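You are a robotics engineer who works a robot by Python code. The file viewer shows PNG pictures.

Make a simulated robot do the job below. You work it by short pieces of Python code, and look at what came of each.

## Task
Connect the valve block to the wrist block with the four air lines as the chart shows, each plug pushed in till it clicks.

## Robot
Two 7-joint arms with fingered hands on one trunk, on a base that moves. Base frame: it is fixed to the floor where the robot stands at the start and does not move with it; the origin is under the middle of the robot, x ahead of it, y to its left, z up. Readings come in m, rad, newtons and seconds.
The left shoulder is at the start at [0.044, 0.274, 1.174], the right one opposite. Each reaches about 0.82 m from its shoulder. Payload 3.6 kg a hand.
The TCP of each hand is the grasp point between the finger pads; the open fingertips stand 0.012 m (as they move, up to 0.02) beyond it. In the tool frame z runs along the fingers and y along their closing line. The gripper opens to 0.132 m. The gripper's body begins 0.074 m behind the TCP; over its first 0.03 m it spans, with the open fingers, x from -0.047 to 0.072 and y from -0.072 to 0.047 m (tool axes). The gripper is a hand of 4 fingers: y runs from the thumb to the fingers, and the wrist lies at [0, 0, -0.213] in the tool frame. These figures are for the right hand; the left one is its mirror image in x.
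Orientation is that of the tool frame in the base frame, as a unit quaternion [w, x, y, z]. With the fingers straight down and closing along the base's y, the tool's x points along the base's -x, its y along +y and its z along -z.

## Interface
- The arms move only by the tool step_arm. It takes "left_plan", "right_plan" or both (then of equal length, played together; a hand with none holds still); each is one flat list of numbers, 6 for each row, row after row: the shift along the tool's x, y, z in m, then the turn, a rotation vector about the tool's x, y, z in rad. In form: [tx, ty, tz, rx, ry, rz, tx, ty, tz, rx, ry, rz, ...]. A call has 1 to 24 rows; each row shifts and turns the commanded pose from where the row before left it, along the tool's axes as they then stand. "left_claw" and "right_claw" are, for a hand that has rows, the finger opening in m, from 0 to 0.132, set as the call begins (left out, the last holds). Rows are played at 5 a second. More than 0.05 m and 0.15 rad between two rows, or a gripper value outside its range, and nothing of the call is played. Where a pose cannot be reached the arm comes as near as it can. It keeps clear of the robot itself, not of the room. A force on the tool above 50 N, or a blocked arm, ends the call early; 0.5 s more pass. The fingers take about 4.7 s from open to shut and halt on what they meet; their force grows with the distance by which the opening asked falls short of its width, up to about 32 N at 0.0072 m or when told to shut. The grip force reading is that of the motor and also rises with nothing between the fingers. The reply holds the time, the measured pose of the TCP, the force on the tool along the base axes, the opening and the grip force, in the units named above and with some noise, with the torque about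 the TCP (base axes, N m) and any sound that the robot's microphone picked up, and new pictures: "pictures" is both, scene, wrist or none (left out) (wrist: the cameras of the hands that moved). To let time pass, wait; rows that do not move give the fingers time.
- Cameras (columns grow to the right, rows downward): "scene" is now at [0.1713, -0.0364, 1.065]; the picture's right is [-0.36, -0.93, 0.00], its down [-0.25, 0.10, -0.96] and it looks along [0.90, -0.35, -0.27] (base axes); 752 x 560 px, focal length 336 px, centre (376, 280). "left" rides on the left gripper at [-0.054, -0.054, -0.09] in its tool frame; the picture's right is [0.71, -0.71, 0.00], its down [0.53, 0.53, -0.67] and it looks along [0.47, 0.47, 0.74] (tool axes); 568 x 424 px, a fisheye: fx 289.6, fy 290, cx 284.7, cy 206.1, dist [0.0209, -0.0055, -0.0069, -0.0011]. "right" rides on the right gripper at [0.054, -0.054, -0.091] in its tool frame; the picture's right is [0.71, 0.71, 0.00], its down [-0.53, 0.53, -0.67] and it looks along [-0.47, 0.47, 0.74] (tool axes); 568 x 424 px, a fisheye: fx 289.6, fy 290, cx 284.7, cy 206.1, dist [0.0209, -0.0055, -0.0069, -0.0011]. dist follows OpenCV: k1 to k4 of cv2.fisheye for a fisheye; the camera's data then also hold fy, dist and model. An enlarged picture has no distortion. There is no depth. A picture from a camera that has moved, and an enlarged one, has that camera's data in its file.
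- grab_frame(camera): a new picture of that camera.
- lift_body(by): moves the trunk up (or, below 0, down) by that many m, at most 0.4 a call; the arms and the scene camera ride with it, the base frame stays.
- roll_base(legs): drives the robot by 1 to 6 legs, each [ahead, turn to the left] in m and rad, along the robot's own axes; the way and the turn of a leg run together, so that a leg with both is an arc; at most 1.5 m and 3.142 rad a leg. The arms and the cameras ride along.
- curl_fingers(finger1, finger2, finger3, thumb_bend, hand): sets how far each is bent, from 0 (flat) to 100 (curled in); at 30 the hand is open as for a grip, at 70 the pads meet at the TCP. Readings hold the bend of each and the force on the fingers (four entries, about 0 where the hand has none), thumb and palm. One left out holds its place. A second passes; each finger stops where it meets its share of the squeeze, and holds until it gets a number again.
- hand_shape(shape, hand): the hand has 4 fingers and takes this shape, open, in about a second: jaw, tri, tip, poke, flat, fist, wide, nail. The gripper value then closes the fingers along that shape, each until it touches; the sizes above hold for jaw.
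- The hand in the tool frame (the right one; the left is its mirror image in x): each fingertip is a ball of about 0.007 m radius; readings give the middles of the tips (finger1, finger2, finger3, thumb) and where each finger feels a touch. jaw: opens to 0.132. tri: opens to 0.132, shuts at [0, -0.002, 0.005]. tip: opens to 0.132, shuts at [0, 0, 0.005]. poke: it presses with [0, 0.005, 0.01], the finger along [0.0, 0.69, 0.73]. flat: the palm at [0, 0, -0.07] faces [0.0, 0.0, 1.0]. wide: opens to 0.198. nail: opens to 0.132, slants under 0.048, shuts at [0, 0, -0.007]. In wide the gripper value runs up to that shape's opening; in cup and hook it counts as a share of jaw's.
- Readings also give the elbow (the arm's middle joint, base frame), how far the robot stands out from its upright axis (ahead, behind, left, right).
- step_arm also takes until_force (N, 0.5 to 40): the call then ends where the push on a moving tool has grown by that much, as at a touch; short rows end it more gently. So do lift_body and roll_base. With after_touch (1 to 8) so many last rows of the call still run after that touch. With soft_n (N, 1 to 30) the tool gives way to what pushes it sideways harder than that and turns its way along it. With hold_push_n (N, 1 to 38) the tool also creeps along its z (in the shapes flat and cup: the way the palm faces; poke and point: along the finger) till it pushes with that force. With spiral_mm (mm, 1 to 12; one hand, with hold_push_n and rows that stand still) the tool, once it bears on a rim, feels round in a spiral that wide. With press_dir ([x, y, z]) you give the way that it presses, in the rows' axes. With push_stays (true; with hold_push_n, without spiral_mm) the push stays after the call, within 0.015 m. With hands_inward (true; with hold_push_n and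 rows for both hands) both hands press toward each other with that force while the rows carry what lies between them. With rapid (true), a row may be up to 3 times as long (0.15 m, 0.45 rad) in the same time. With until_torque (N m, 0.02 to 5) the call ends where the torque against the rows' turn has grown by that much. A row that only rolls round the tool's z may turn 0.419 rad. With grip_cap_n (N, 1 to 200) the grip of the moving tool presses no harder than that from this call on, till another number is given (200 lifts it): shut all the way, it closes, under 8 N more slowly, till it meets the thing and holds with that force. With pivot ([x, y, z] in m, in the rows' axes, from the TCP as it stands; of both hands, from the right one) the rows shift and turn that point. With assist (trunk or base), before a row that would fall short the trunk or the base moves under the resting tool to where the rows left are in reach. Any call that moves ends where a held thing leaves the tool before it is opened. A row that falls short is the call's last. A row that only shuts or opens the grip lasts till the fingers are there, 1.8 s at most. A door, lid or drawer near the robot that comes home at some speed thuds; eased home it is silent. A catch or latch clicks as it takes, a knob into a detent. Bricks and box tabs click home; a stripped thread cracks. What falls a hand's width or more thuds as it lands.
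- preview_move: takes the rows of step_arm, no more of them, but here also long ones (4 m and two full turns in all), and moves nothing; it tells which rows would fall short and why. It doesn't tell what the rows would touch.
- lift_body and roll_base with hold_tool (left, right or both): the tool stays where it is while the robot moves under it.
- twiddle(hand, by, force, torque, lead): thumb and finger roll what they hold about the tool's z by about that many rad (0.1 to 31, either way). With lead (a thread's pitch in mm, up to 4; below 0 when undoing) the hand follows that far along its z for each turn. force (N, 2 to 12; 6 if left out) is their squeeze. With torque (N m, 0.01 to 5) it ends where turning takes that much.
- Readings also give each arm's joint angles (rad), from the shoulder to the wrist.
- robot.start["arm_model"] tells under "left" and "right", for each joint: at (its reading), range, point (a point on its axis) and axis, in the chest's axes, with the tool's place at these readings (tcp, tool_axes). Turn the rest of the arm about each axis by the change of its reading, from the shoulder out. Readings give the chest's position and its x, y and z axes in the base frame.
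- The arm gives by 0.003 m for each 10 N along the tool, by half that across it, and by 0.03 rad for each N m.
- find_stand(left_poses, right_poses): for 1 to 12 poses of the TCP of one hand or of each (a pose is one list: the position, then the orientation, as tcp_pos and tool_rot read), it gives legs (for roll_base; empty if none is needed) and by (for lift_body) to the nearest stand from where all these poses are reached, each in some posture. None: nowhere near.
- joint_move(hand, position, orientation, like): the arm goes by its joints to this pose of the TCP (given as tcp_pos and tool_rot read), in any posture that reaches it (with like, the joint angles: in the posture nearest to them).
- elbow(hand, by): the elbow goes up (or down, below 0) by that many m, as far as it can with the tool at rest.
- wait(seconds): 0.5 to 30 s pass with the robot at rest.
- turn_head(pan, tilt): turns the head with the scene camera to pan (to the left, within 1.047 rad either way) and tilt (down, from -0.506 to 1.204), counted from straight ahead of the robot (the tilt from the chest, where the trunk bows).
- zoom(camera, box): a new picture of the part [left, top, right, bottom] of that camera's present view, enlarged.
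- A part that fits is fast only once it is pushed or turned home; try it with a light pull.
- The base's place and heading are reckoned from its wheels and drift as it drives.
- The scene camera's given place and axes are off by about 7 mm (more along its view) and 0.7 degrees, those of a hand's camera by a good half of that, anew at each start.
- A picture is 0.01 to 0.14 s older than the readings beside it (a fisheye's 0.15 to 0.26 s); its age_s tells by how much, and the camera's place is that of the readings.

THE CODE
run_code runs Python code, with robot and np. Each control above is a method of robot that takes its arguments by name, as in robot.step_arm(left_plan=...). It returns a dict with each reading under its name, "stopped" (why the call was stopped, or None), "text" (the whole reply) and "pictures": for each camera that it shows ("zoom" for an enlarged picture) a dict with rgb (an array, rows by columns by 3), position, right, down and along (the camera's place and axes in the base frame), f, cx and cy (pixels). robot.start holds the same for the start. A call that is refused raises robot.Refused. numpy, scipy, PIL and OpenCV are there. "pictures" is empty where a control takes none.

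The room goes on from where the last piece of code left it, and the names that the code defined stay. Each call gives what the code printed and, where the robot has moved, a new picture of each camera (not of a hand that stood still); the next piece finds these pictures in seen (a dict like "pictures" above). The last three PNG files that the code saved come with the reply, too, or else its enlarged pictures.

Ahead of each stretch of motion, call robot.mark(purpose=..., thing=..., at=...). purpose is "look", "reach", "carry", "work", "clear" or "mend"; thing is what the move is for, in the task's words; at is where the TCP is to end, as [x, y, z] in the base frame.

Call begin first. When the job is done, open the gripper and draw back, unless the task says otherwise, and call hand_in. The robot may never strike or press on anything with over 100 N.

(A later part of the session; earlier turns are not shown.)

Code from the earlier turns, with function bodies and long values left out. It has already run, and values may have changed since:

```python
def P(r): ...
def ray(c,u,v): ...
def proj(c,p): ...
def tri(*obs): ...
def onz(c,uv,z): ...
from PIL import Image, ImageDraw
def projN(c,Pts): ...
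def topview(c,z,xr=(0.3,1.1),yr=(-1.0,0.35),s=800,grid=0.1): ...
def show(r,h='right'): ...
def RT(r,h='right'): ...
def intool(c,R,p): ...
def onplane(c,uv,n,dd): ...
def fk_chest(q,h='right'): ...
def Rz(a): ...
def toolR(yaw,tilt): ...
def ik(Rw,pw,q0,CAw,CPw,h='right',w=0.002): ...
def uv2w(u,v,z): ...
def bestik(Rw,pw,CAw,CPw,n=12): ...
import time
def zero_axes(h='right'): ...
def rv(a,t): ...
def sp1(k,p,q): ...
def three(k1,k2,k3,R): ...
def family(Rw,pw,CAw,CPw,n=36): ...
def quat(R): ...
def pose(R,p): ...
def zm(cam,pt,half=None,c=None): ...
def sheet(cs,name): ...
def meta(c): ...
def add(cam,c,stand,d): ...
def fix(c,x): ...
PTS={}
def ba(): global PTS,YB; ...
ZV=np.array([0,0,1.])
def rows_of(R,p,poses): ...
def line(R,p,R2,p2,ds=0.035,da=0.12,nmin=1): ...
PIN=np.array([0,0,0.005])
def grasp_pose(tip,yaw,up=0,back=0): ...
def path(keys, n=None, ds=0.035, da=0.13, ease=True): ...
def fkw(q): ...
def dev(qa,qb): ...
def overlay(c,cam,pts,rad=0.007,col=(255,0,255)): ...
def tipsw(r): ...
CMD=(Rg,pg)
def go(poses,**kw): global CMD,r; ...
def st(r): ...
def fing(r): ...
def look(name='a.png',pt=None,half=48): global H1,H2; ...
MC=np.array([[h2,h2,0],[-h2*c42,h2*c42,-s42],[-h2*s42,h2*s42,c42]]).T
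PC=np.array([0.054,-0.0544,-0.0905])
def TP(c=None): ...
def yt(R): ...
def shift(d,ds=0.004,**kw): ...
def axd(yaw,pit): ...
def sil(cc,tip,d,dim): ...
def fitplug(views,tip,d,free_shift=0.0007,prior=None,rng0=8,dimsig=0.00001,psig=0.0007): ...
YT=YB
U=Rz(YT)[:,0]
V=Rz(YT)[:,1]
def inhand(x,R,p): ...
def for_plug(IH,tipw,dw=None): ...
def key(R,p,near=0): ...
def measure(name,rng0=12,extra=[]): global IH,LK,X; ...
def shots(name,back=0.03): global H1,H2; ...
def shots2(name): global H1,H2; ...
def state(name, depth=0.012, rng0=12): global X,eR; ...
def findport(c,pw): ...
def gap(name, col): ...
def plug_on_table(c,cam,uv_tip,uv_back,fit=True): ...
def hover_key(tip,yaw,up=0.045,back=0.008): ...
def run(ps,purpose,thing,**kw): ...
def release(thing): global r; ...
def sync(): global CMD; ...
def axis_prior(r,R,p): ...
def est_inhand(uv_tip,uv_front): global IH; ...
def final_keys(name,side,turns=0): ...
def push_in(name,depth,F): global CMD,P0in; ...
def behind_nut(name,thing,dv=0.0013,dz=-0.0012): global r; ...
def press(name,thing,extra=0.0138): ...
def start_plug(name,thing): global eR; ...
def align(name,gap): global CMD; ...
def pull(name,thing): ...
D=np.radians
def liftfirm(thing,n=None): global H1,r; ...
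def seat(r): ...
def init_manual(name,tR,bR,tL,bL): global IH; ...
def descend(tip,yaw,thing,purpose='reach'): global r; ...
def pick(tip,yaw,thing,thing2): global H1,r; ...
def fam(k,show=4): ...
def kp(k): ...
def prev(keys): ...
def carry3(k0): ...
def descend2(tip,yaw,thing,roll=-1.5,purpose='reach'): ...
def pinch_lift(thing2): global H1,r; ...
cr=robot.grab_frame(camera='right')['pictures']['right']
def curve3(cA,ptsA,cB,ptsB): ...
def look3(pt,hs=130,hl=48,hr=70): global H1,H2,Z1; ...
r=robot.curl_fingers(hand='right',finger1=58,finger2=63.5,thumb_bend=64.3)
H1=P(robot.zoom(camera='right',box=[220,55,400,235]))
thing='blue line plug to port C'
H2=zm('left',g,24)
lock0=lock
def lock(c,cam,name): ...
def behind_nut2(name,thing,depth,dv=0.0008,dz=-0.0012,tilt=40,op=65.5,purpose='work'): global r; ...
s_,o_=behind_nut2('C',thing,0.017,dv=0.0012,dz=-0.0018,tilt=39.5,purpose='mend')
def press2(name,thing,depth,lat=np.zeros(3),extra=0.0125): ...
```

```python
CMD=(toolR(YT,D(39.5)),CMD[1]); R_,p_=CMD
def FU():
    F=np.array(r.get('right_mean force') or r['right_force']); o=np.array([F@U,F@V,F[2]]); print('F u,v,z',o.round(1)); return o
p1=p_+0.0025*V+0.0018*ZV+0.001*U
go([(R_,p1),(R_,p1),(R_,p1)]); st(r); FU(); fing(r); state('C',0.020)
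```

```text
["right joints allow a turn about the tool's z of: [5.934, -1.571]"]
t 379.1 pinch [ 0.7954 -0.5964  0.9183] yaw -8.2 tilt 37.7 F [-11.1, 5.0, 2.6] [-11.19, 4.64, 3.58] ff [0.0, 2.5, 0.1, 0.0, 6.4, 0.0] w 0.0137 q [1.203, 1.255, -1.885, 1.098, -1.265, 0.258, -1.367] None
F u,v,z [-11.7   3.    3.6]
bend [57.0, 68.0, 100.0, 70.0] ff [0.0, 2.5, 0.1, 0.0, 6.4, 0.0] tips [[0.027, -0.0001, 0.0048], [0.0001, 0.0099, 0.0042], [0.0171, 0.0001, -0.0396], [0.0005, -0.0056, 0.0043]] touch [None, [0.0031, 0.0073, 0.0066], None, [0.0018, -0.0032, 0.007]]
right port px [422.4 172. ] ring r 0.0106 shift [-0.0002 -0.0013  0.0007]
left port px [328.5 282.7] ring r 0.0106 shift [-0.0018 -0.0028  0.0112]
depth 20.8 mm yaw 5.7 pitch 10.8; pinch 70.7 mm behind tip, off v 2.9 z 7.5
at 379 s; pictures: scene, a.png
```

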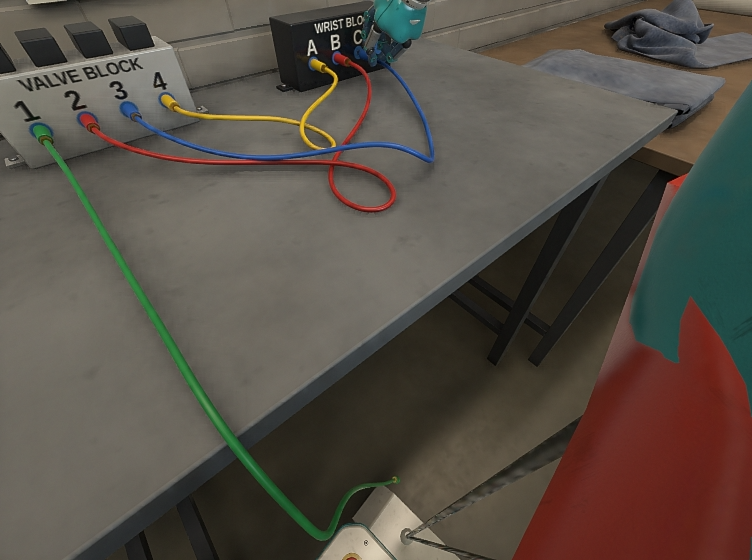

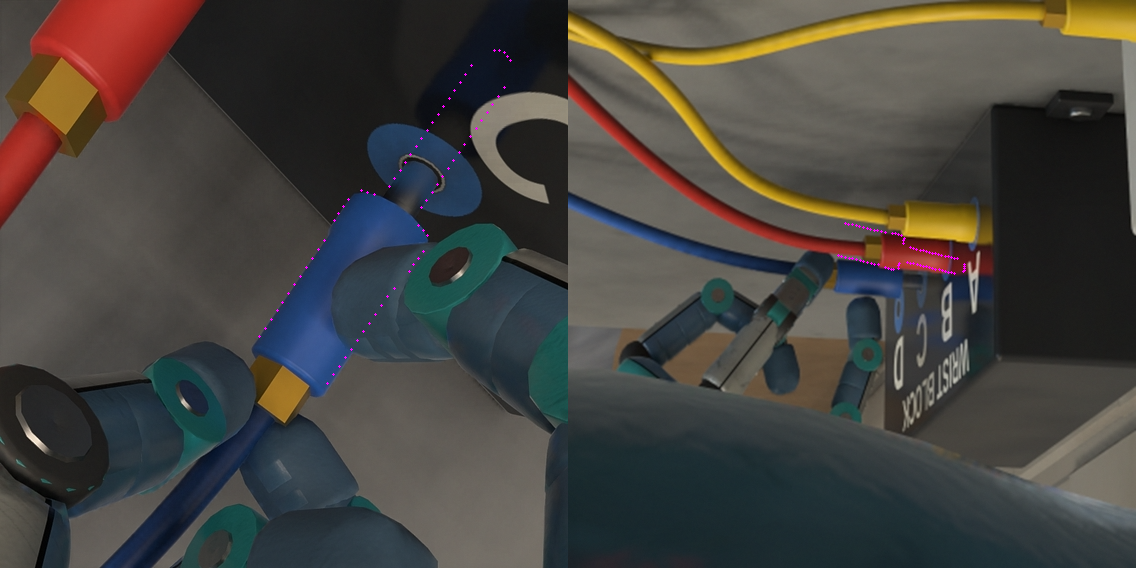

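```python
def press_fb(name,nmax=8,step=0.002,g=0.0006,Fmax=27):
    for i in range(nmax):
        F=FU(); R_,p_=CMD; lat=np.clip(F[1:]*g,-0.002,0.002); du=step if -F[0]<Fmax else 0
        p1=p_+du*U+lat[0]*V+lat[1]*ZV; go([(R_,p1)]); print((RT(r)[1]+RT(r)[0]@PIN).round(4),r['right_finger forces'])
        if 'snap' in r['text'] or 'click' in r['text']: FU(); return True
    FU(); return False
ok=press_fb('C',nmax=7); fing(r); shots2('C'); sheet([H1,H2],'a.png')
```

```text
F u,v,z [-11.7   3.    3.6]
["right joints allow a turn about the tool's z of: [5.934, -1.571]"]
[ 0.7962 -0.5953  0.9185] [0.0, 3.8, 0.1, 0.0, 6.7, 0.1]
F u,v,z [-15.1   1.1   2.6]
["right joints allow a turn about the tool's z of: [5.76, -1.571]"]
[ 0.7967 -0.5942  0.9193] [0.0, 5.1, 0.0, 0.0, 8.8, 0.0]
F u,v,z [-17.9   2.8   2.3]
["right joints allow a turn about the tool's z of: [5.76, -1.571]"]
[ 0.8015 -0.5939  0.9203] [0.0, 4.6, 0.1, 0.1, 4.7, 0.0]
F u,v,z [-11.4  -0.6  -0.1]
["right joints allow a turn about the tool's z of: [5.76, -1.571]"]
[ 0.8033 -0.5934  0.9199] [0.0, 3.2, 0.1, 0.1, 5.2, 0.0]
F u,v,z [-12.4   0.8   0.5]
["right joints allow a turn about the tool's z of: [5.76, -1.571]", 'heard: snap']
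[ 0.8033 -0.5933  0.9202] [0.0, 3.7, 0.0, 0.0, 5.5, 0.1]
F u,v,z [-13.1   1.    0.5]
bend [57.0, 67.0, 100.0, 70.0] ff [0.0, 3.7, 0.0, 0.0, 5.5, 0.1] tips [[0.027, -0.0001, 0.0048], [0.0003, 0.0117, 0.0056], [0.0171, 0.0001, -0.0396], [-0.0001, -0.0036, 0.0062]] touch [None, [0.0036, 0.0096, 0.0082], None, [0.0031, -0.0009, 0.0083]]
at 382 s; pictures: scene, right, a.png
```

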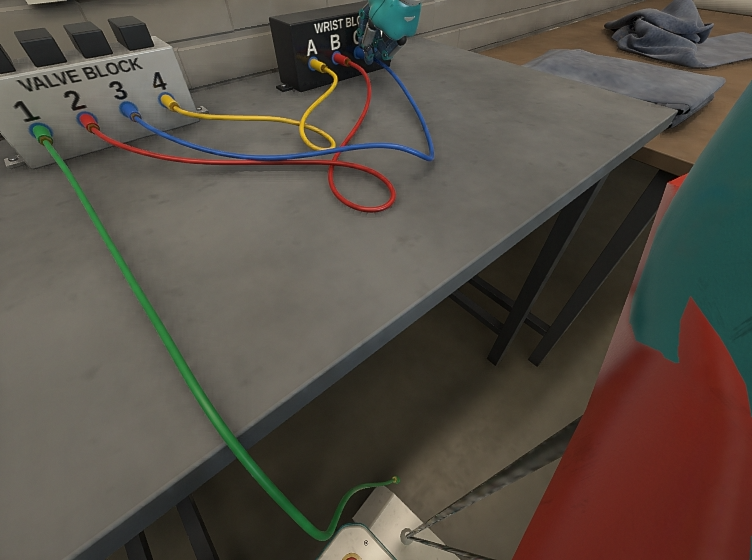

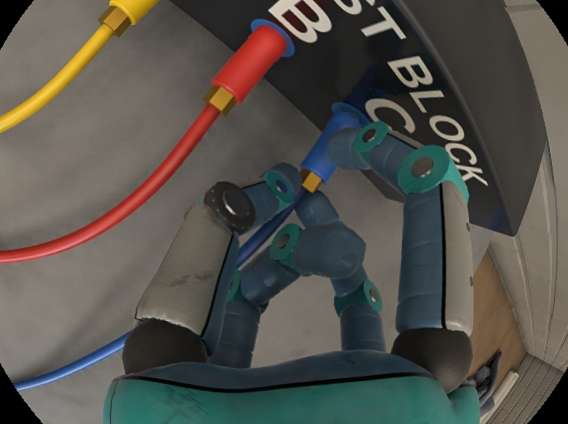

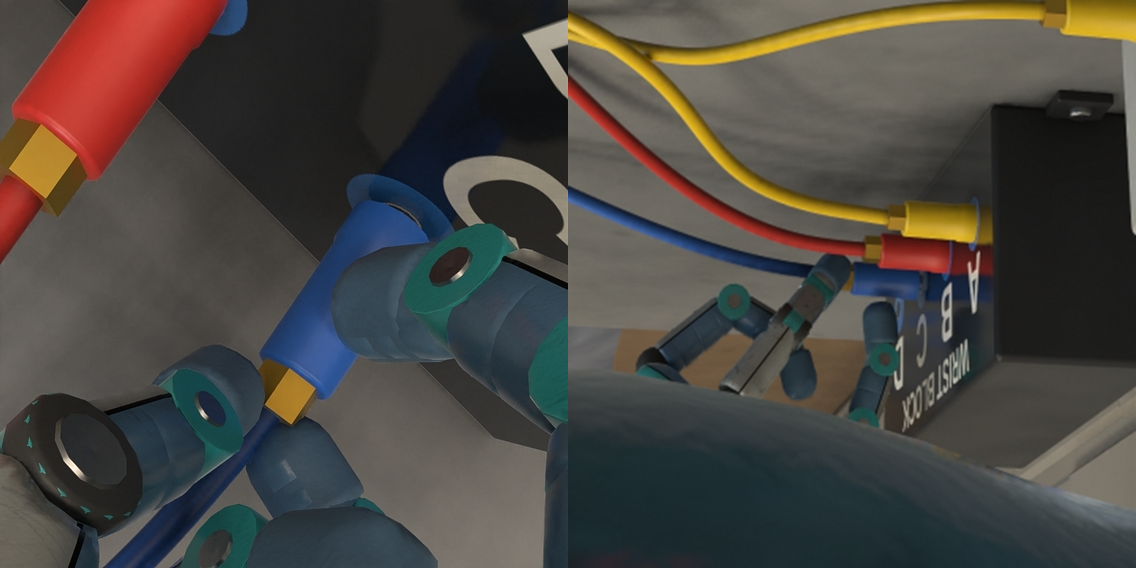

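```python
shift(0.007*U+0.001*V+0.0005*ZV,ds=0.002); st(r); FU(); time.sleep(0.25); shots2('C'); A1=H1
R_,p_=CMD; F=max(0,-np.array(r['right_force'])@U); L=(F+7)*0.00068
robot.mark(purpose='work',thing=thing,at=(RT(r)[1]-0.005*U).tolist())
go(line(R_,p_,R_,p_-L*U-0.004*V-0.003*ZV,ds=0.0035)); st(r); FU(); time.sleep(0.25); shots2('C'); sheet([A1,H1,H2],'a.png')
```

```text
["right joints allow a turn about the tool's z of: [5.585, -1.571]"]
t 383.0 pinch [ 0.8064 -0.5941  0.9208] yaw -8.4 tilt 37.1 F [-20.9, 4.1, 0.9]  ff [0.0, 7.2, 0.0, 0.0, 9.2, 0.0] w 0.0132 q [1.19, 1.218, -1.838, 1.03, -1.229, 0.311, -1.419] None
F u,v,z [-21.3   1.2   0.9]
["right joints allow a turn about the tool's z of: [5.934, -1.745]"]
t 384.5 pinch [ 0.8026 -0.5936  0.9209] yaw -8.2 tilt 38.7 F [5.5, 0.5, 1.1]  ff [0.1, 0.1, 0.0, 0.0, 0.0, 0.0] w 0.0132 q [1.218, 1.257, -1.894, 1.107, -1.29, 0.246, -1.335] None
F u,v,z [5.4 1.3 1.1]
at 384 s; pictures: scene, a.png
```

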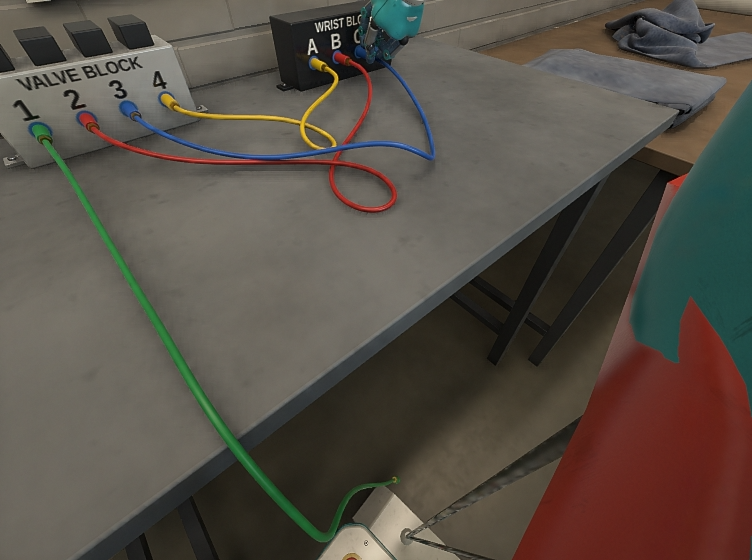

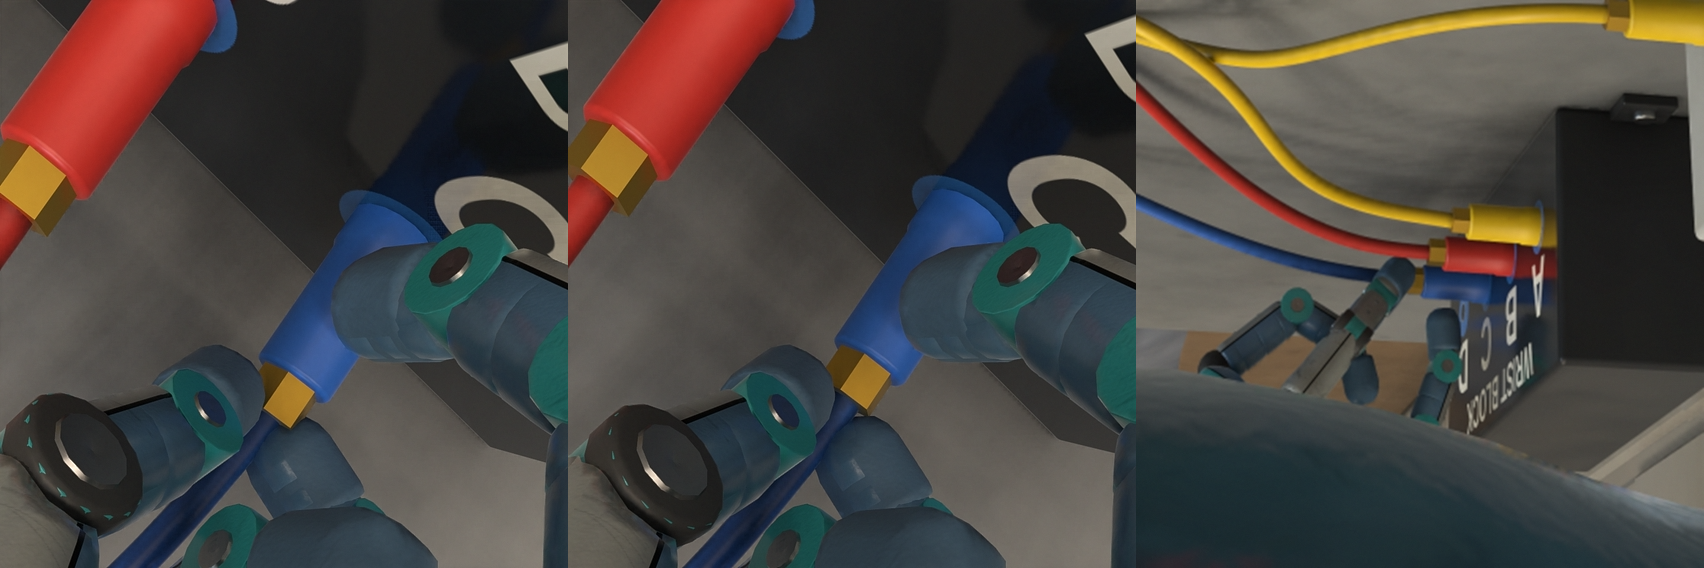

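```python
release(thing); st(r); time.sleep(0.3); lock=lock0
cs=robot.grab_frame(camera='scene')['pictures']['scene']
Z1=P(robot.zoom(camera='scene',box=[200,300,550,560])); crz=Image.fromarray(cr['rgb']).crop((220,0,568,284)).resize((696,568),Image.BICUBIC); sheet([Z1,crz],'a.png'); print(cr['position'],cs['position'])
Z2=P(robot.zoom(camera='scene',box=[310,455,440,552])); sheet([Z2],'b.png')
```

```text
bend [59.0, 62.0, 100.0, 62.0] ff [0.0, 0.1, 0.0, 0.1, 0.1, 0.1] tips [[0.0245, 0.0, 0.0058], [0.0, 0.02, 0.0061], [0.0171, 0.0001, -0.0396], [-0.0007, -0.02, 0.0046]] touch None
t 385.5 pinch [ 0.7988 -0.594   0.9193] yaw -8.2 tilt 38.3 F [-0.7, 0.2, -0.2] [1.36, -0.14, 0.06] ff [0.0, 0.1, 0.0, 0.1, 0.1, 0.1] w 0.0168 q [1.216, 1.258, -1.897, 1.112, -1.292, 0.248, -1.333] None
[ 0.4392 -0.2486  1.0602] [ 0.3365 -0.0627  1.1182]
at 385 s; pictures: scene, right, a.png, b.png
```

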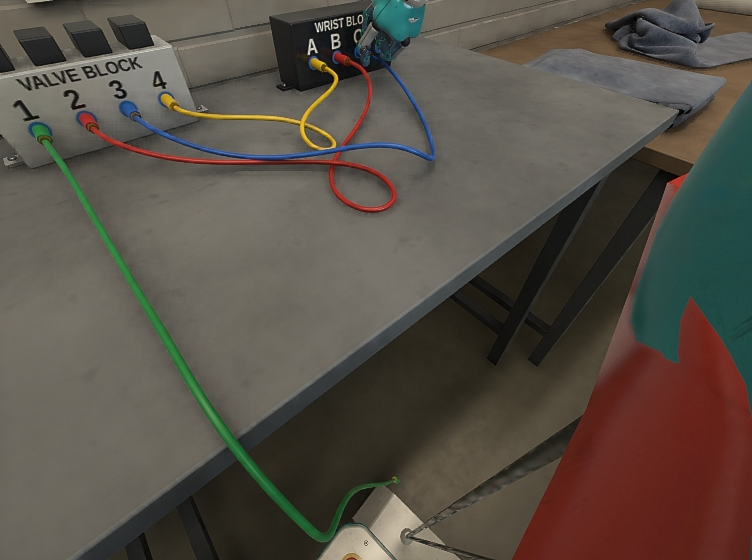

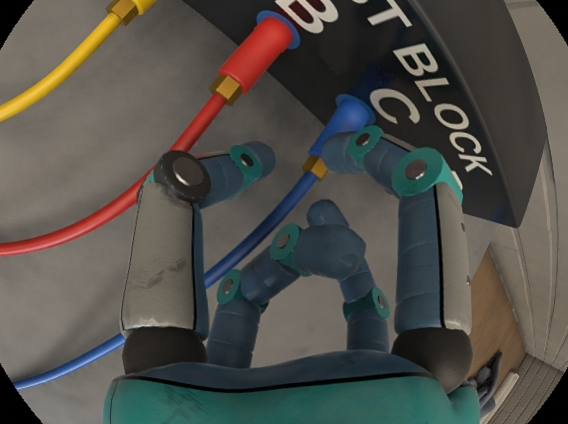

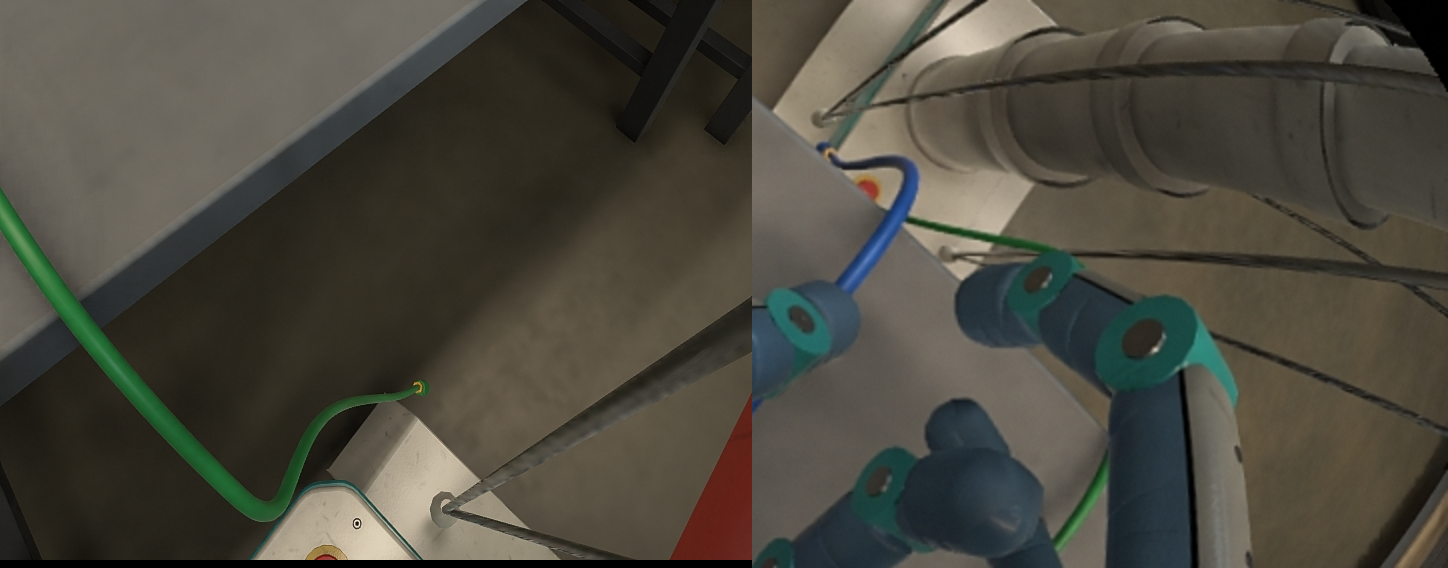

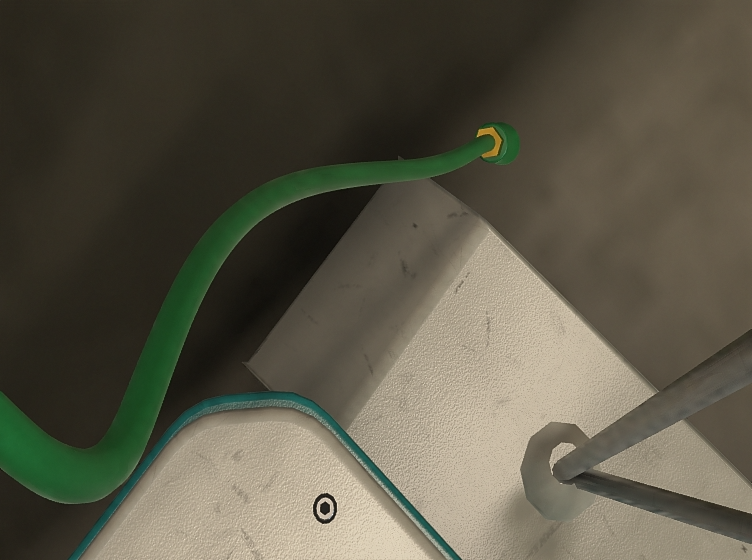

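```python
cS=fix(cs,'scene'); cRo=fix(cr,'right'); cZ=fix(Z2,'scene'); print(Z2['f'])
for uv,w,dm in [((495,143),38,0.014),((420,168),20,0.007),((300,185),28,0.007),((215,250),36,0.007),((160,370),44,0.007),((15,445),66,0.007)]:
    o,d_=ray(cZ,*uv); print(uv,o+d_*Z2['f']*dm/w)
def ob(x,y): return (220+(x-752)/2,y/2)
print('anchor',tri((cS,(405,536)),(cRo,ob(821,119))))
print('hose'); G3=curve3(cRo,[ob(1060,540),ob(1102,470),ob(1055,249),ob(1000,239),ob(950,229),ob(910,221)],cS,[(180,370),(225,430),(265,482),(300,522),(322,538),(335,522),(345,500),(360,488),(380,484),(394,480)])
print('stay'); S3=curve3(cRo,[ob(950,92),ob(1100,73),ob(1250,69),ob(1400,80)],cS,[(405,536),(490,482),(578,425),(750,315)])
```

```text
1942.1
(495, 143) [ 0.3966 -0.1976  0.4062]
(420, 168) [ 0.4066 -0.1717  0.4392]
(300, 185) [ 0.404  -0.1238  0.6299]
(215, 250) [ 0.3934 -0.0963  0.7353]
(160, 370) [ 0.3795 -0.0777  0.8019]
(15, 445) [ 0.3708 -0.0638  0.9048]
anchor (array([ 0.3334, -0.1596,  0.2515]), [0.0012, 0.0012])
hose
(374.0, 270.0) [185. 377.] [ 0.4964 -0.0635  0.8991] 0.0001
(395.0, 235.0) [216. 418.] [ 0.4625 -0.062   0.8915] 0.0001
(371.5, 124.5) [330. 530.] [ 0.3829 -0.0694  0.7712] 0.0001
(344.0, 119.5) [334. 524.] [ 0.3911 -0.0749  0.718 ] 0.0
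(319.0, 114.5) [341. 507.] [ 0.4015 -0.0904  0.6765] 0.0001
(299.0, 110.5) [346. 499.] [ 0.4101 -0.1019  0.6295] 0.0001
stay
(319.0, 46.0) [432. 519.] [ 0.3222 -0.1465  0.6718] 0.0003
(394.0, 36.5) [463. 499.] [ 0.318  -0.1417  0.8348] 0.0
(469.0, 34.5) [497. 478.] [ 0.316  -0.1388  0.9187] 0.0002
(544.0, 40.0) [543. 447.] [ 0.3145 -0.1378  0.9768] 0.0001
at 385 s; pictures: none, as the robot has not moved
```

```python
Rq=toolR(D(166.3),D(16.3)); pq=np.array([0.4476,-0.2007,0.896])-Rq@PIN; cq=dict(cr); M_=Rq@MC; cq.update(position=pq+Rq@PC,right=M_[:,0],down=M_[:,1],along=M_[:,2])
print('plug',tri((cS,(395,480)),(fix(cq,'right'),(231,57))))
sync(); k0=key(*CMD); CAw=np.array(r['chest axes']).T; CPw=np.array(r['chest position']); BK=np.array([-0.12,0,0])
k1=np.r_[k0[:3]-0.025*U+0.05*ZV,k0[3]-0.03,k0[4]]; k2=np.array([0.66,-0.57,1.0,D(-30),D(22)])
q=np.array(r['right_joint angles'])
for R_,p_ in path([k0,k1,k2],n=8): q,e,el=ik(R_,p_,q,CAw,CPw)
dn=[k2+np.r_[BK,0,0],[0.36,-0.54,0.99,D(-58),D(3)],[0.24,-0.47,0.91,D(-85),D(-12)],[0.24,-0.36,0.78,D(-105),D(-32)],[0.31,-0.23,0.715,D(-118),D(-48)],[0.365,-0.15,0.70,D(-122),D(-55)],[0.40,-0.093,0.67,D(-122),D(-55)]]
upg=[[0.31,-0.22,0.73,D(-118),D(-45)],[0.27,-0.30,0.86,D(-110),D(-25)],[0.33,-0.36,0.97,D(-100),D(-5)],[0.45,-0.40,1.12,D(-85),D(15)],[0.56,-0.50,1.26,D(-55),D(35)]]
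def edge_clear(P_,rad):
    du=0.45-P_@U; dz=max(P_[2]-0.881,0.83-P_[2],0); return np.hypot(max(du,0),dz)-rad
for R_,p_ in path(dn+upg,n=40):
    q,e,el=ik(R_,p_,q,CAw,CPw+BK); w=p_-0.213*R_[:,2]
    c=min([edge_clear(p_+R_@np.array(v_),rd) for v_,rd in [((0,0,0),0.03),((0,0,-0.045),0.065),((0,0,-0.1),0.065),((0.06,-0.06,-0.1),0.035),((0,0,-0.213),0.05)]]+[edge_clear(w+(el-w)*t,0.05) for t in(.3,.6,1)])
    print(p_.round(2),q.round(2),round(e,4),el.round(2),'clear %.3f'%c)
```

```text
plug (array([ 0.4135, -0.2299,  0.2193]), [0.0004, 0.0004])
[ 0.52 -0.57  1.  ] [ 1.56  1.68 -2.01  1.78 -1.71  0.81 -0.52] 0.0 [ 0.21 -0.57  1.35] clear 0.094
[ 0.49 -0.57  1.  ] [ 1.57  1.74 -2.02  1.85 -1.7   0.87 -0.47] 0.0 [ 0.19 -0.57  1.35] clear 0.093
[ 0.45 -0.56  1.  ] [ 1.58  1.83 -2.02  1.94 -1.67  0.94 -0.39] 0.0 [ 0.17 -0.58  1.35] clear 0.091
[ 0.4  -0.55  1.  ] [ 1.58  1.92 -2.03  2.03 -1.63  1.   -0.3 ] 0.0 [ 0.14 -0.58  1.35] clear 0.089
[ 0.36 -0.54  1.  ] [ 1.57  2.01 -2.05  2.11 -1.58  1.03 -0.22] 0.0 [ 0.11 -0.58  1.35] clear 0.085
[ 0.32 -0.53  0.98] [ 1.54  2.1  -2.08  2.19 -1.57  1.01 -0.14] 0.0 [ 0.08 -0.58  1.35] clear 0.089
[ 0.28 -0.51  0.96] [ 1.49  2.16 -2.15  2.25 -1.58  0.94 -0.05] 0.0 [ 0.06 -0.57  1.35] clear 0.097
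[ 0.25 -0.49  0.94] [ 1.45  2.17 -2.26  2.29 -1.61  0.8   0.06] 0.0 [ 0.05 -0.57  1.35] clear 0.101
[ 0.24 -0.46  0.91] [ 1.4   2.06 -2.38  2.27 -1.6   0.58  0.18] 0.0 [ 0.09 -0.58  1.35] clear 0.095
[ 0.24 -0.44  0.87] [ 1.28  1.86 -2.44  2.22 -1.52  0.3   0.25] 0.0 [ 0.14 -0.58  1.33] clear 0.071
[ 0.24 -0.41  0.83] [ 1.03  1.7  -2.31  2.16 -1.32  0.09  0.16] 0.0001 [ 0.18 -0.59  1.3 ] clear 0.063
[ 0.24 -0.38  0.8 ] [ 0.98  1.5  -2.39  2.08 -1.66 -0.17  0.6 ] 0.0002 [ 0.22 -0.58  1.26] clear 0.074
[ 0.24 -0.34  0.77] [ 0.85  1.36 -2.32  2.01 -1.54 -0.33  0.58] 0.0 [ 0.24 -0.57  1.21] clear 0.086
[ 0.26 -0.31  0.75] [ 0.76  1.23 -2.25  1.94 -1.49 -0.43  0.6 ] 0.0 [ 0.25 -0.55  1.17] clear 0.091
[ 0.28 -0.27  0.73] [ 0.72  1.12 -2.18  1.87 -1.44 -0.49  0.64] 0.0 [ 0.26 -0.54  1.14] clear 0.090
[ 0.31 -0.24  0.72] [ 0.68  1.01 -2.12  1.79 -1.4  -0.54  0.67] 0.0 [ 0.27 -0.52  1.11] clear 0.081
[ 0.33 -0.2   0.71] [ 0.66  0.91 -2.06  1.72 -1.38 -0.58  0.69] 0.0 [ 0.27 -0.5   1.09] clear 0.072
[ 0.36 -0.16  0.71] [ 0.65  0.8  -2.01  1.63 -1.35 -0.59  0.71] 0.0 [ 0.28 -0.47  1.07] clear 0.062
[ 0.38 -0.13  0.69] [ 0.66  0.68 -1.97  1.53 -1.29 -0.56  0.7 ] 0.0 [ 0.29 -0.44  1.05] clear 0.057
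[ 0.39 -0.1   0.67] [ 0.66  0.58 -1.95  1.41 -1.28 -0.52  0.74] 0.0 [ 0.3  -0.41  1.04] clear 0.060
[ 0.37 -0.14  0.69] [ 0.67  0.7  -2.    1.56 -1.23 -0.54  0.65] 0.0 [ 0.29 -0.45  1.06] clear 0.062
[ 0.34 -0.17  0.7 ] [ 0.69  0.82 -2.05  1.69 -1.21 -0.55  0.58] 0.0 [ 0.29 -0.47  1.08] clear 0.066
[ 0.32 -0.2   0.72] [ 0.72  0.94 -2.11  1.82 -1.18 -0.55  0.51] 0.0 [ 0.28 -0.5   1.1 ] clear 0.072
[ 0.3  -0.24  0.75] [ 0.8   1.05 -2.2   1.96 -1.1  -0.54  0.4 ] 0.0 [ 0.28 -0.52  1.14] clear 0.074
[ 0.29 -0.26  0.78] [ 0.96  1.15 -2.35  2.13 -0.94 -0.53  0.24] 0.0 [ 0.29 -0.53  1.19] clear 0.071
[ 0.27 -0.28  0.82] [ 1.16  1.24 -2.52  2.29 -0.74 -0.51  0.04] 0.0 [ 0.3  -0.54  1.24] clear 0.073
[ 0.27 -0.3   0.86] [ 1.29  1.43 -2.52  2.44 -0.23 -0.42 -0.52] 0.0001 [ 0.26 -0.56  1.29] clear 0.078
[ 0.28 -0.32  0.9 ] [ 1.48  1.59 -2.52  2.46  0.61 -0.38 -1.35] 0.0109 [ 0.23 -0.57  1.33] clear 0.080
[ 0.3  -0.34  0.93] [ 1.71  1.66 -2.52  2.46  1.15 -0.57 -1.82] 0.0135 [ 0.21 -0.57  1.35] clear 0.079
[ 0.33 -0.36  0.97] [ 1.91  1.68 -2.52  2.46  1.35 -0.78 -1.94] 0.0088 [ 0.21 -0.56  1.37] clear 0.087
[ 0.35 -0.37  1.01] [ 2.08  1.67 -2.52  2.46  1.45 -0.95 -1.99] 0.0004 [ 0.21 -0.56  1.39] clear 0.104
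[ 0.38 -0.38  1.04] [ 2.18  1.62 -2.45  2.4   1.58 -1.07 -2.09] 0.0 [ 0.22 -0.55  1.4 ] clear 0.131
[ 0.41 -0.38  1.07] [ 2.24  1.55 -2.4   2.31  1.68 -1.18 -2.19] 0.0 [ 0.23 -0.53  1.42] clear 0.163
[ 0.44 -0.39  1.11] [ 2.29  1.49 -2.37  2.21  1.74 -1.27 -2.3 ] 0.0 [ 0.24 -0.52  1.44] clear 0.197
[ 0.46 -0.41  1.14] [ 2.33  1.45 -2.34  2.11  1.76 -1.35 -2.43] 0.0 [ 0.24 -0.51  1.45] clear 0.231
[ 0.49 -0.42  1.17] [ 2.37  1.43 -2.33  2.02  1.73 -1.41 -2.59] 0.0 [ 0.24 -0.5   1.46] clear 0.264
[ 0.51 -0.45  1.21] [ 2.4   1.43 -2.32  1.94  1.68 -1.44 -2.77] 0.0 [ 0.24 -0.5   1.46] clear 0.295
[ 0.54 -0.47  1.24] [ 2.37  1.47 -2.23  1.88  1.57 -1.48 -2.95] 0.0011 [ 0.23 -0.51  1.45] clear 0.324
[ 0.55 -0.49  1.25] [ 2.57  1.4  -2.52  1.89  1.54 -1.32 -2.95] 0.0185 [ 0.22 -0.49  1.48] clear 0.344
[ 0.56 -0.5   1.26] [ 2.58  1.41 -2.52  1.89  1.48 -1.31 -2.95] 0.0268 [ 0.22 -0.5   1.48] clear 0.353
at 385 s; pictures: none, as the robot has not moved
```

```python
run(path([k0,k1,k2],ds=0.025,da=0.1),'clear',thing)
robot.mark(purpose='mend',thing='green line, dangling end',at=(CMD[1]+[-0.11,0,0]).tolist())
r=robot.roll_base(legs=[[-0.11,0]]); print(r['robot x, y, heading'],r['stopped']); st(r); time.sleep(0.3); sync()
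CAw=np.array(r['chest axes']).T; CPw=np.array(r['chest position']); k0=key(*CMD)
dn=[k0,[0.37,-0.54,0.99,D(-58),D(3)],[0.25,-0.47,0.91,D(-85),D(-10)],[0.245,-0.38,0.77,D(-102),D(-25)],[0.30,-0.27,0.67,D(-115),D(-42)],[0.365,-0.185,0.622,D(-120),D(-52)]]
PS=path(dn,n=24,ds=0.035,da=0.12); print(robot.preview_move(right_plan=rows_of(*CMD,PS))['text'])
q=np.array(r['right_joint angles'])
def chk(PS,q,every=2):
    for i,(R_,p_) in enumerate(PS):
        q,e,el=ik(R_,p_,q,CAw,CPw); w=p_-0.213*R_[:,2]
        c=min([edge_clear(p_+R_@np.array(v_),rd) for v_,rd in [((0,0,0),0.03),((0,0,-0.045),0.065),((0,0,-0.1),0.065),((0.06,-0.06,-0.1),0.035),((0,0,-0.213),0.05)]]+[edge_clear(w+(el-w)*t,0.05) for t in(.3,.6,1)])
        if i%every==every-1: print(p_.round(2),q.round(2),round(e,4),el.round(2),'clear %.3f'%c)
    return q
q=chk(PS+[kp([0.412,-0.12,0.585,D(-120),D(-52)])]*2,q)
```

```text
10 [0.023 0.093] every row is in reach
["right joints allow a turn about the tool's z of: [3.491, -2.443]"]
t 387.8 pinch [ 0.6609 -0.5671  1.0014] yaw -30.0 tilt 22.2 F [0.0, 0.5, -0.1]  ff [0.1, 0.0, 0.0, 0.0, 0.0, 0.0] w 0.0168 q [1.607, 1.648, -2.059, 1.749, -1.717, 0.778, -0.538] None
[0.0951, 0.0034, -0.002] None
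t 389.6 pinch [ 0.5509 -0.5676  1.0002] yaw -29.9 tilt 21.9 F [0.1, -0.5, -0.8]  ff [0.0, 0.0, 0.0, 0.0, 0.0, 0.0] w 0.0168 q [1.607, 1.648, -2.059, 1.747, -1.716, 0.778, -0.539] None
every row is in reach
right fingertips at the last pose, as now bent (base frame): [[0.357, -0.199, 0.602], [0.347, -0.176, 0.622], [0.342, -0.225, 0.635], [0.382, -0.196, 0.622]]
[ 0.51 -0.57  1.  ] [ 1.62  1.72 -2.07  1.82 -1.7   0.84 -0.48] 0.0 [ 0.21 -0.57  1.35] clear 0.094
[ 0.44 -0.56  1.  ] [ 1.63  1.86 -2.08  1.97 -1.65  0.97 -0.36] 0.0 [ 0.17 -0.58  1.35] clear 0.091
[ 0.37 -0.54  1.  ] [ 1.62  2.01 -2.1   2.11 -1.59  1.03 -0.23] 0.0 [ 0.12 -0.58  1.35] clear 0.085
[ 0.31 -0.52  0.97] [ 1.57  2.15 -2.16  2.23 -1.6   0.99 -0.07] 0.0 [ 0.08 -0.57  1.35] clear 0.088
[ 0.26 -0.49  0.93] [ 1.5   2.18 -2.32  2.31 -1.68  0.8   0.13] 0.0 [ 0.06 -0.57  1.35] clear 0.094
[ 0.25 -0.45  0.88] [ 1.38  1.91 -2.5   2.26 -1.77  0.39  0.45] 0.0 [ 0.14 -0.58  1.34] clear 0.072
[ 0.25 -0.41  0.81] [ 0.83  1.66 -2.11  2.16 -2.2   0.15  1.03] 0.0001 [ 0.19 -0.59  1.28] clear 0.055
[ 0.25 -0.37  0.76] [ 0.32  1.47 -1.62  2.01 -2.41  0.1   1.27] 0.0 [ 0.17 -0.59  1.2 ] clear 0.072
[ 0.27 -0.32  0.71] [ 0.19  1.25 -1.47  1.82 -2.41  0.01  1.3 ] 0.0 [ 0.16 -0.57  1.13] clear 0.091
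[ 0.3  -0.27  0.67] [ 0.18  1.03 -1.44  1.61 -2.39 -0.11  1.32] 0.0 [ 0.17 -0.53  1.07] clear 0.095
[ 0.34 -0.21  0.64] [ 0.23  0.81 -1.47  1.36 -2.38 -0.24  1.37] 0.0 [ 0.19 -0.49  1.02] clear 0.100
[ 0.36 -0.19  0.63] [ 0.27  0.7  -1.49  1.23 -2.38 -0.3   1.42] 0.0 [ 0.2  -0.46  1.01] clear 0.095
[ 0.41 -0.12  0.59] [ 0.4   0.4  -1.6   0.84 -2.4  -0.37  1.58] 0.0 [ 0.24 -0.37  0.98] clear 0.065
at 390 s; pictures: scene, right, left
```

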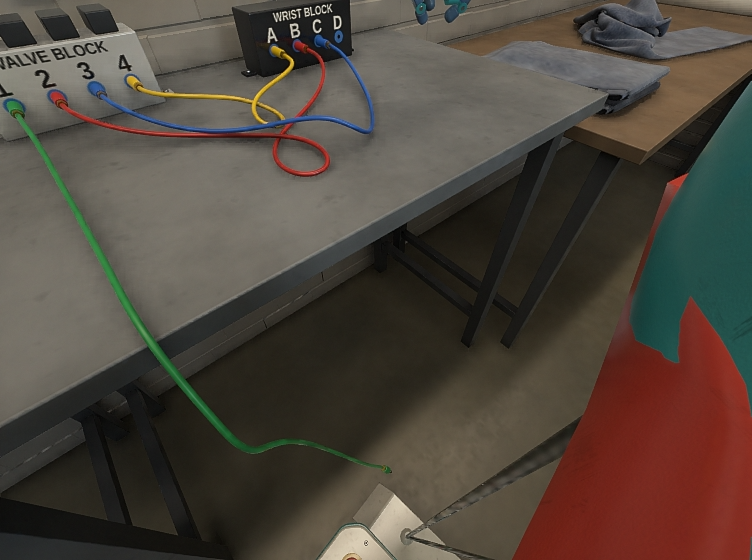

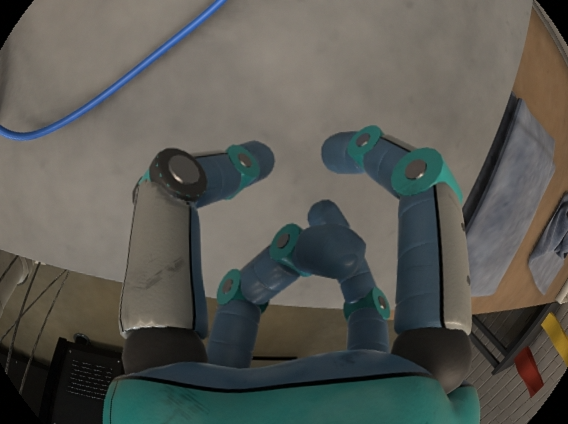

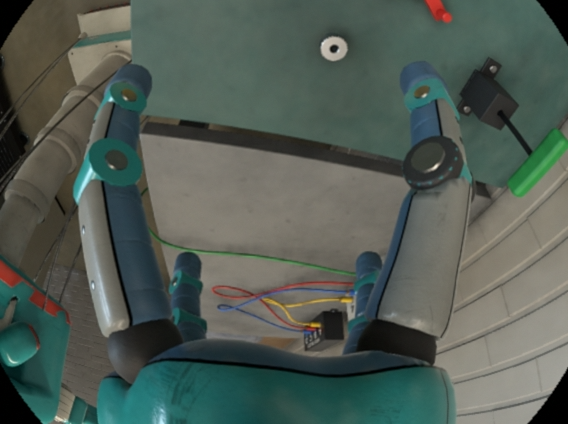

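```python
cS2=fix(seen['scene'],'scene'); GS=[(300,522),(322,538),(335,522),(345,500),(360,488),(380,484),(394,480)]
G3=curve3(cS2,[(270,446),(290,441),(310,444),(330,450),(355,460),(386,468)],cS,GS[2:])
run(PS,'mend','green line, dangling end'); time.sleep(0.3)
pt=np.array([0.41,-0.12,0.585]); Z1=zm('scene',pt,90); H1=zm('right',pt,130); sheet([H1,Z1],'a.png')
```

```text
(270, 446) [335. 522.] [ 0.3966 -0.0772  0.6815] 0.0
(290, 441) [344. 501.] [ 0.4156 -0.1016  0.5929] 0.0001
(310, 444) [354. 491.] [ 0.4333 -0.13    0.4597] 0.0001
(330, 450) [365. 487.] [ 0.449  -0.169   0.2711] 0.0
(355, 460) [379. 484.] [ 0.4786 -0.256  -0.1727] 0.0002
(386, 468) [394. 480.] [ 0.6084 -0.6378 -2.0221] 0.0237
24 [0.036 0.124] every row is in reach
["right joints allow a turn about the tool's z of: [1.92, -4.712]"]
t 395.8 pinch [ 0.3637 -0.1862  0.6221] yaw -120.0 tilt 52.0 F [0.7, -0.2, -0.5]  ff [0.1, 0.0, 0.1, 0.0, 0.0, 0.0] w 0.0168 q [0.262, 0.707, -1.478, 1.244, -2.395, -0.291, 1.419] None
at 396 s; pictures: scene, right, a.png
```

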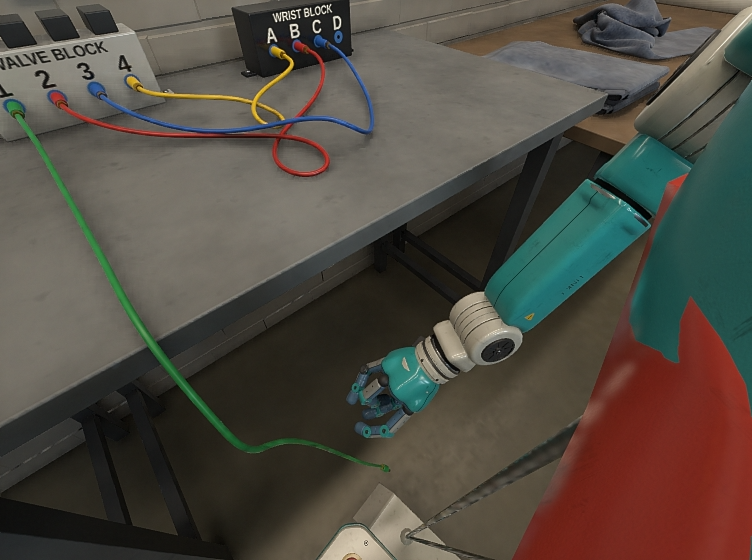

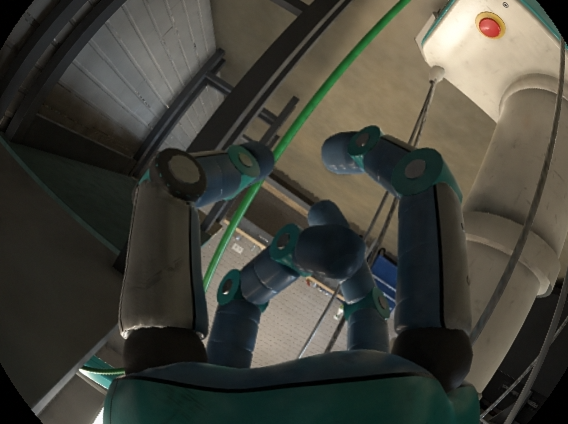

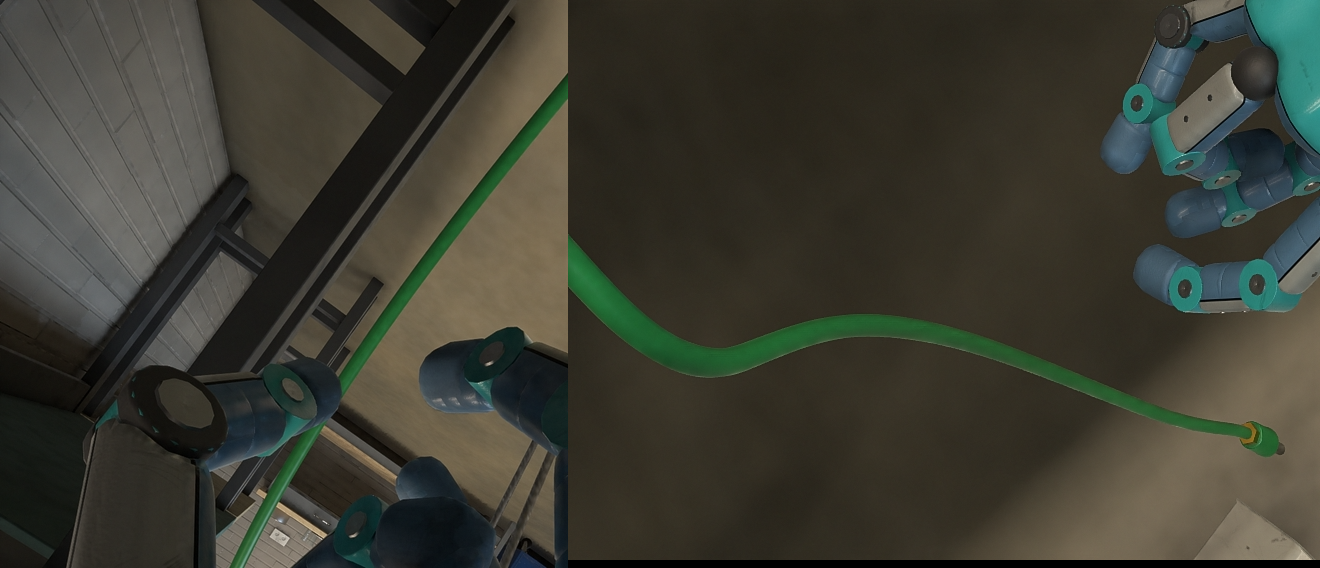

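```python
cR=fix(H1,'right'); cS=fix(Z1,'scene'); R,p=TP(); ft=np.array(r['right_fingertips'])
obs={0:(1190-568,213),1:(1160-568,270),3:(1127-568,148)}; sh=np.mean([np.array(obs[i])-proj(cS,p+R@ft[i]) for i in obs],0); print(sh,[np.array(obs[i])-proj(cS,p+R@ft[i]) for i in obs])
SB=[(a-568-sh[0],b-sh[1]) for a,b in [(710,362),(770,346),(820,331),(870,325),(930,332),(990,350),(1060,375),(1130,402),(1190,423),(1240,431)]]
G3=curve3(cR,[(240,560),(275,492),(310,437),(355,364),(400,300),(450,233),(500,168),(560,97)],cS,SB)
```

```text
[4.4728 0.0334] [array([ 7.2888, -0.8412]), array([3.8199, 4.4935]), array([ 2.3098, -3.552 ])]
(240, 560) [275. 327.] [ 0.3862 -0.0921  0.6854] 0.0
(275, 492) [318. 326.] [ 0.3892 -0.1024  0.6514] 0.0001
(310, 437) [354. 331.] [ 0.3891 -0.1109  0.624 ] 0.0
(355, 364) [387. 340.] [ 0.3898 -0.1195  0.59  ] 0.0001
(400, 300) [417. 350.] [ 0.3884 -0.1272  0.5606] 0.0002
(450, 233) [446. 360.] [ 0.3862 -0.135   0.531 ] 0.0
(500, 168) [472. 369.] [ 0.3835 -0.1424  0.5038] 0.0002
(560, 97) [499. 379.] [ 0.3795 -0.1506  0.4751] 0.0002
at 396 s; pictures: none, as the robot has not moved
```

```python
gp=0.75*G3[3]+0.25*G3[4]; dg=G3[4]-G3[2]; dg/=np.linalg.norm(dg)
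R0_=toolR(D(-120),D(-46)); z_=R0_[:,2]; y_=np.cross(z_,dg); y_/=np.linalg.norm(y_); Rg=np.array([np.cross(y_,z_),y_,z_]).T; print(y_@R0_[:,1],np.degrees(np.arccos(z_@dg)))
sync(); off=CMD[1]-TP()[1]; pg=gp+off+0.0015*z_-Rg@PIN
ps=line(*CMD,Rg,pg-0.025*z_,ds=0.013,da=0.06)+line(Rg,pg-0.025*z_,Rg,pg,ds=0.007); chk(ps,np.array(r['right_joint angles']),3)
run(ps,'mend','green line, dangling end'); time.sleep(0.3)
H1=P(robot.zoom(camera='right',box=[200,90,390,280])); Z1=zm('scene',gp,65); sheet([H1,Z1],'a.png')
```

```text
0.9911094893705571 59.079162712609026
[ 0.37 -0.16  0.61] [ 0.26  0.61 -1.42  1.2  -2.42 -0.16  1.33] 0.0 [ 0.2  -0.43  0.99] clear 0.090
[ 0.38 -0.13  0.6 ] [ 0.27  0.52 -1.39  1.12 -2.44 -0.09  1.29] 0.0 [ 0.21 -0.41  0.98] clear 0.084
[ 0.39 -0.12  0.59] [ 0.32  0.45 -1.45  1.   -2.43 -0.14  1.33] 0.0 [ 0.22 -0.39  0.98] clear 0.080
9 [0.012 0.033] every row is in reach
["right joints allow a turn about the tool's z of: [2.094, -4.712]"]
t 398.0 pinch [ 0.392  -0.1188  0.5821] yaw -114.9 tilt 46.1 F [0.1, 0.2, -1.0]  ff [0.0, 0.0, 0.0, 0.0, 0.0, 0.0] w 0.0168 q [0.318, 0.454, -1.452, 1.014, -2.389, -0.14, 1.29] None
at 398 s; pictures: scene, right, a.png
```

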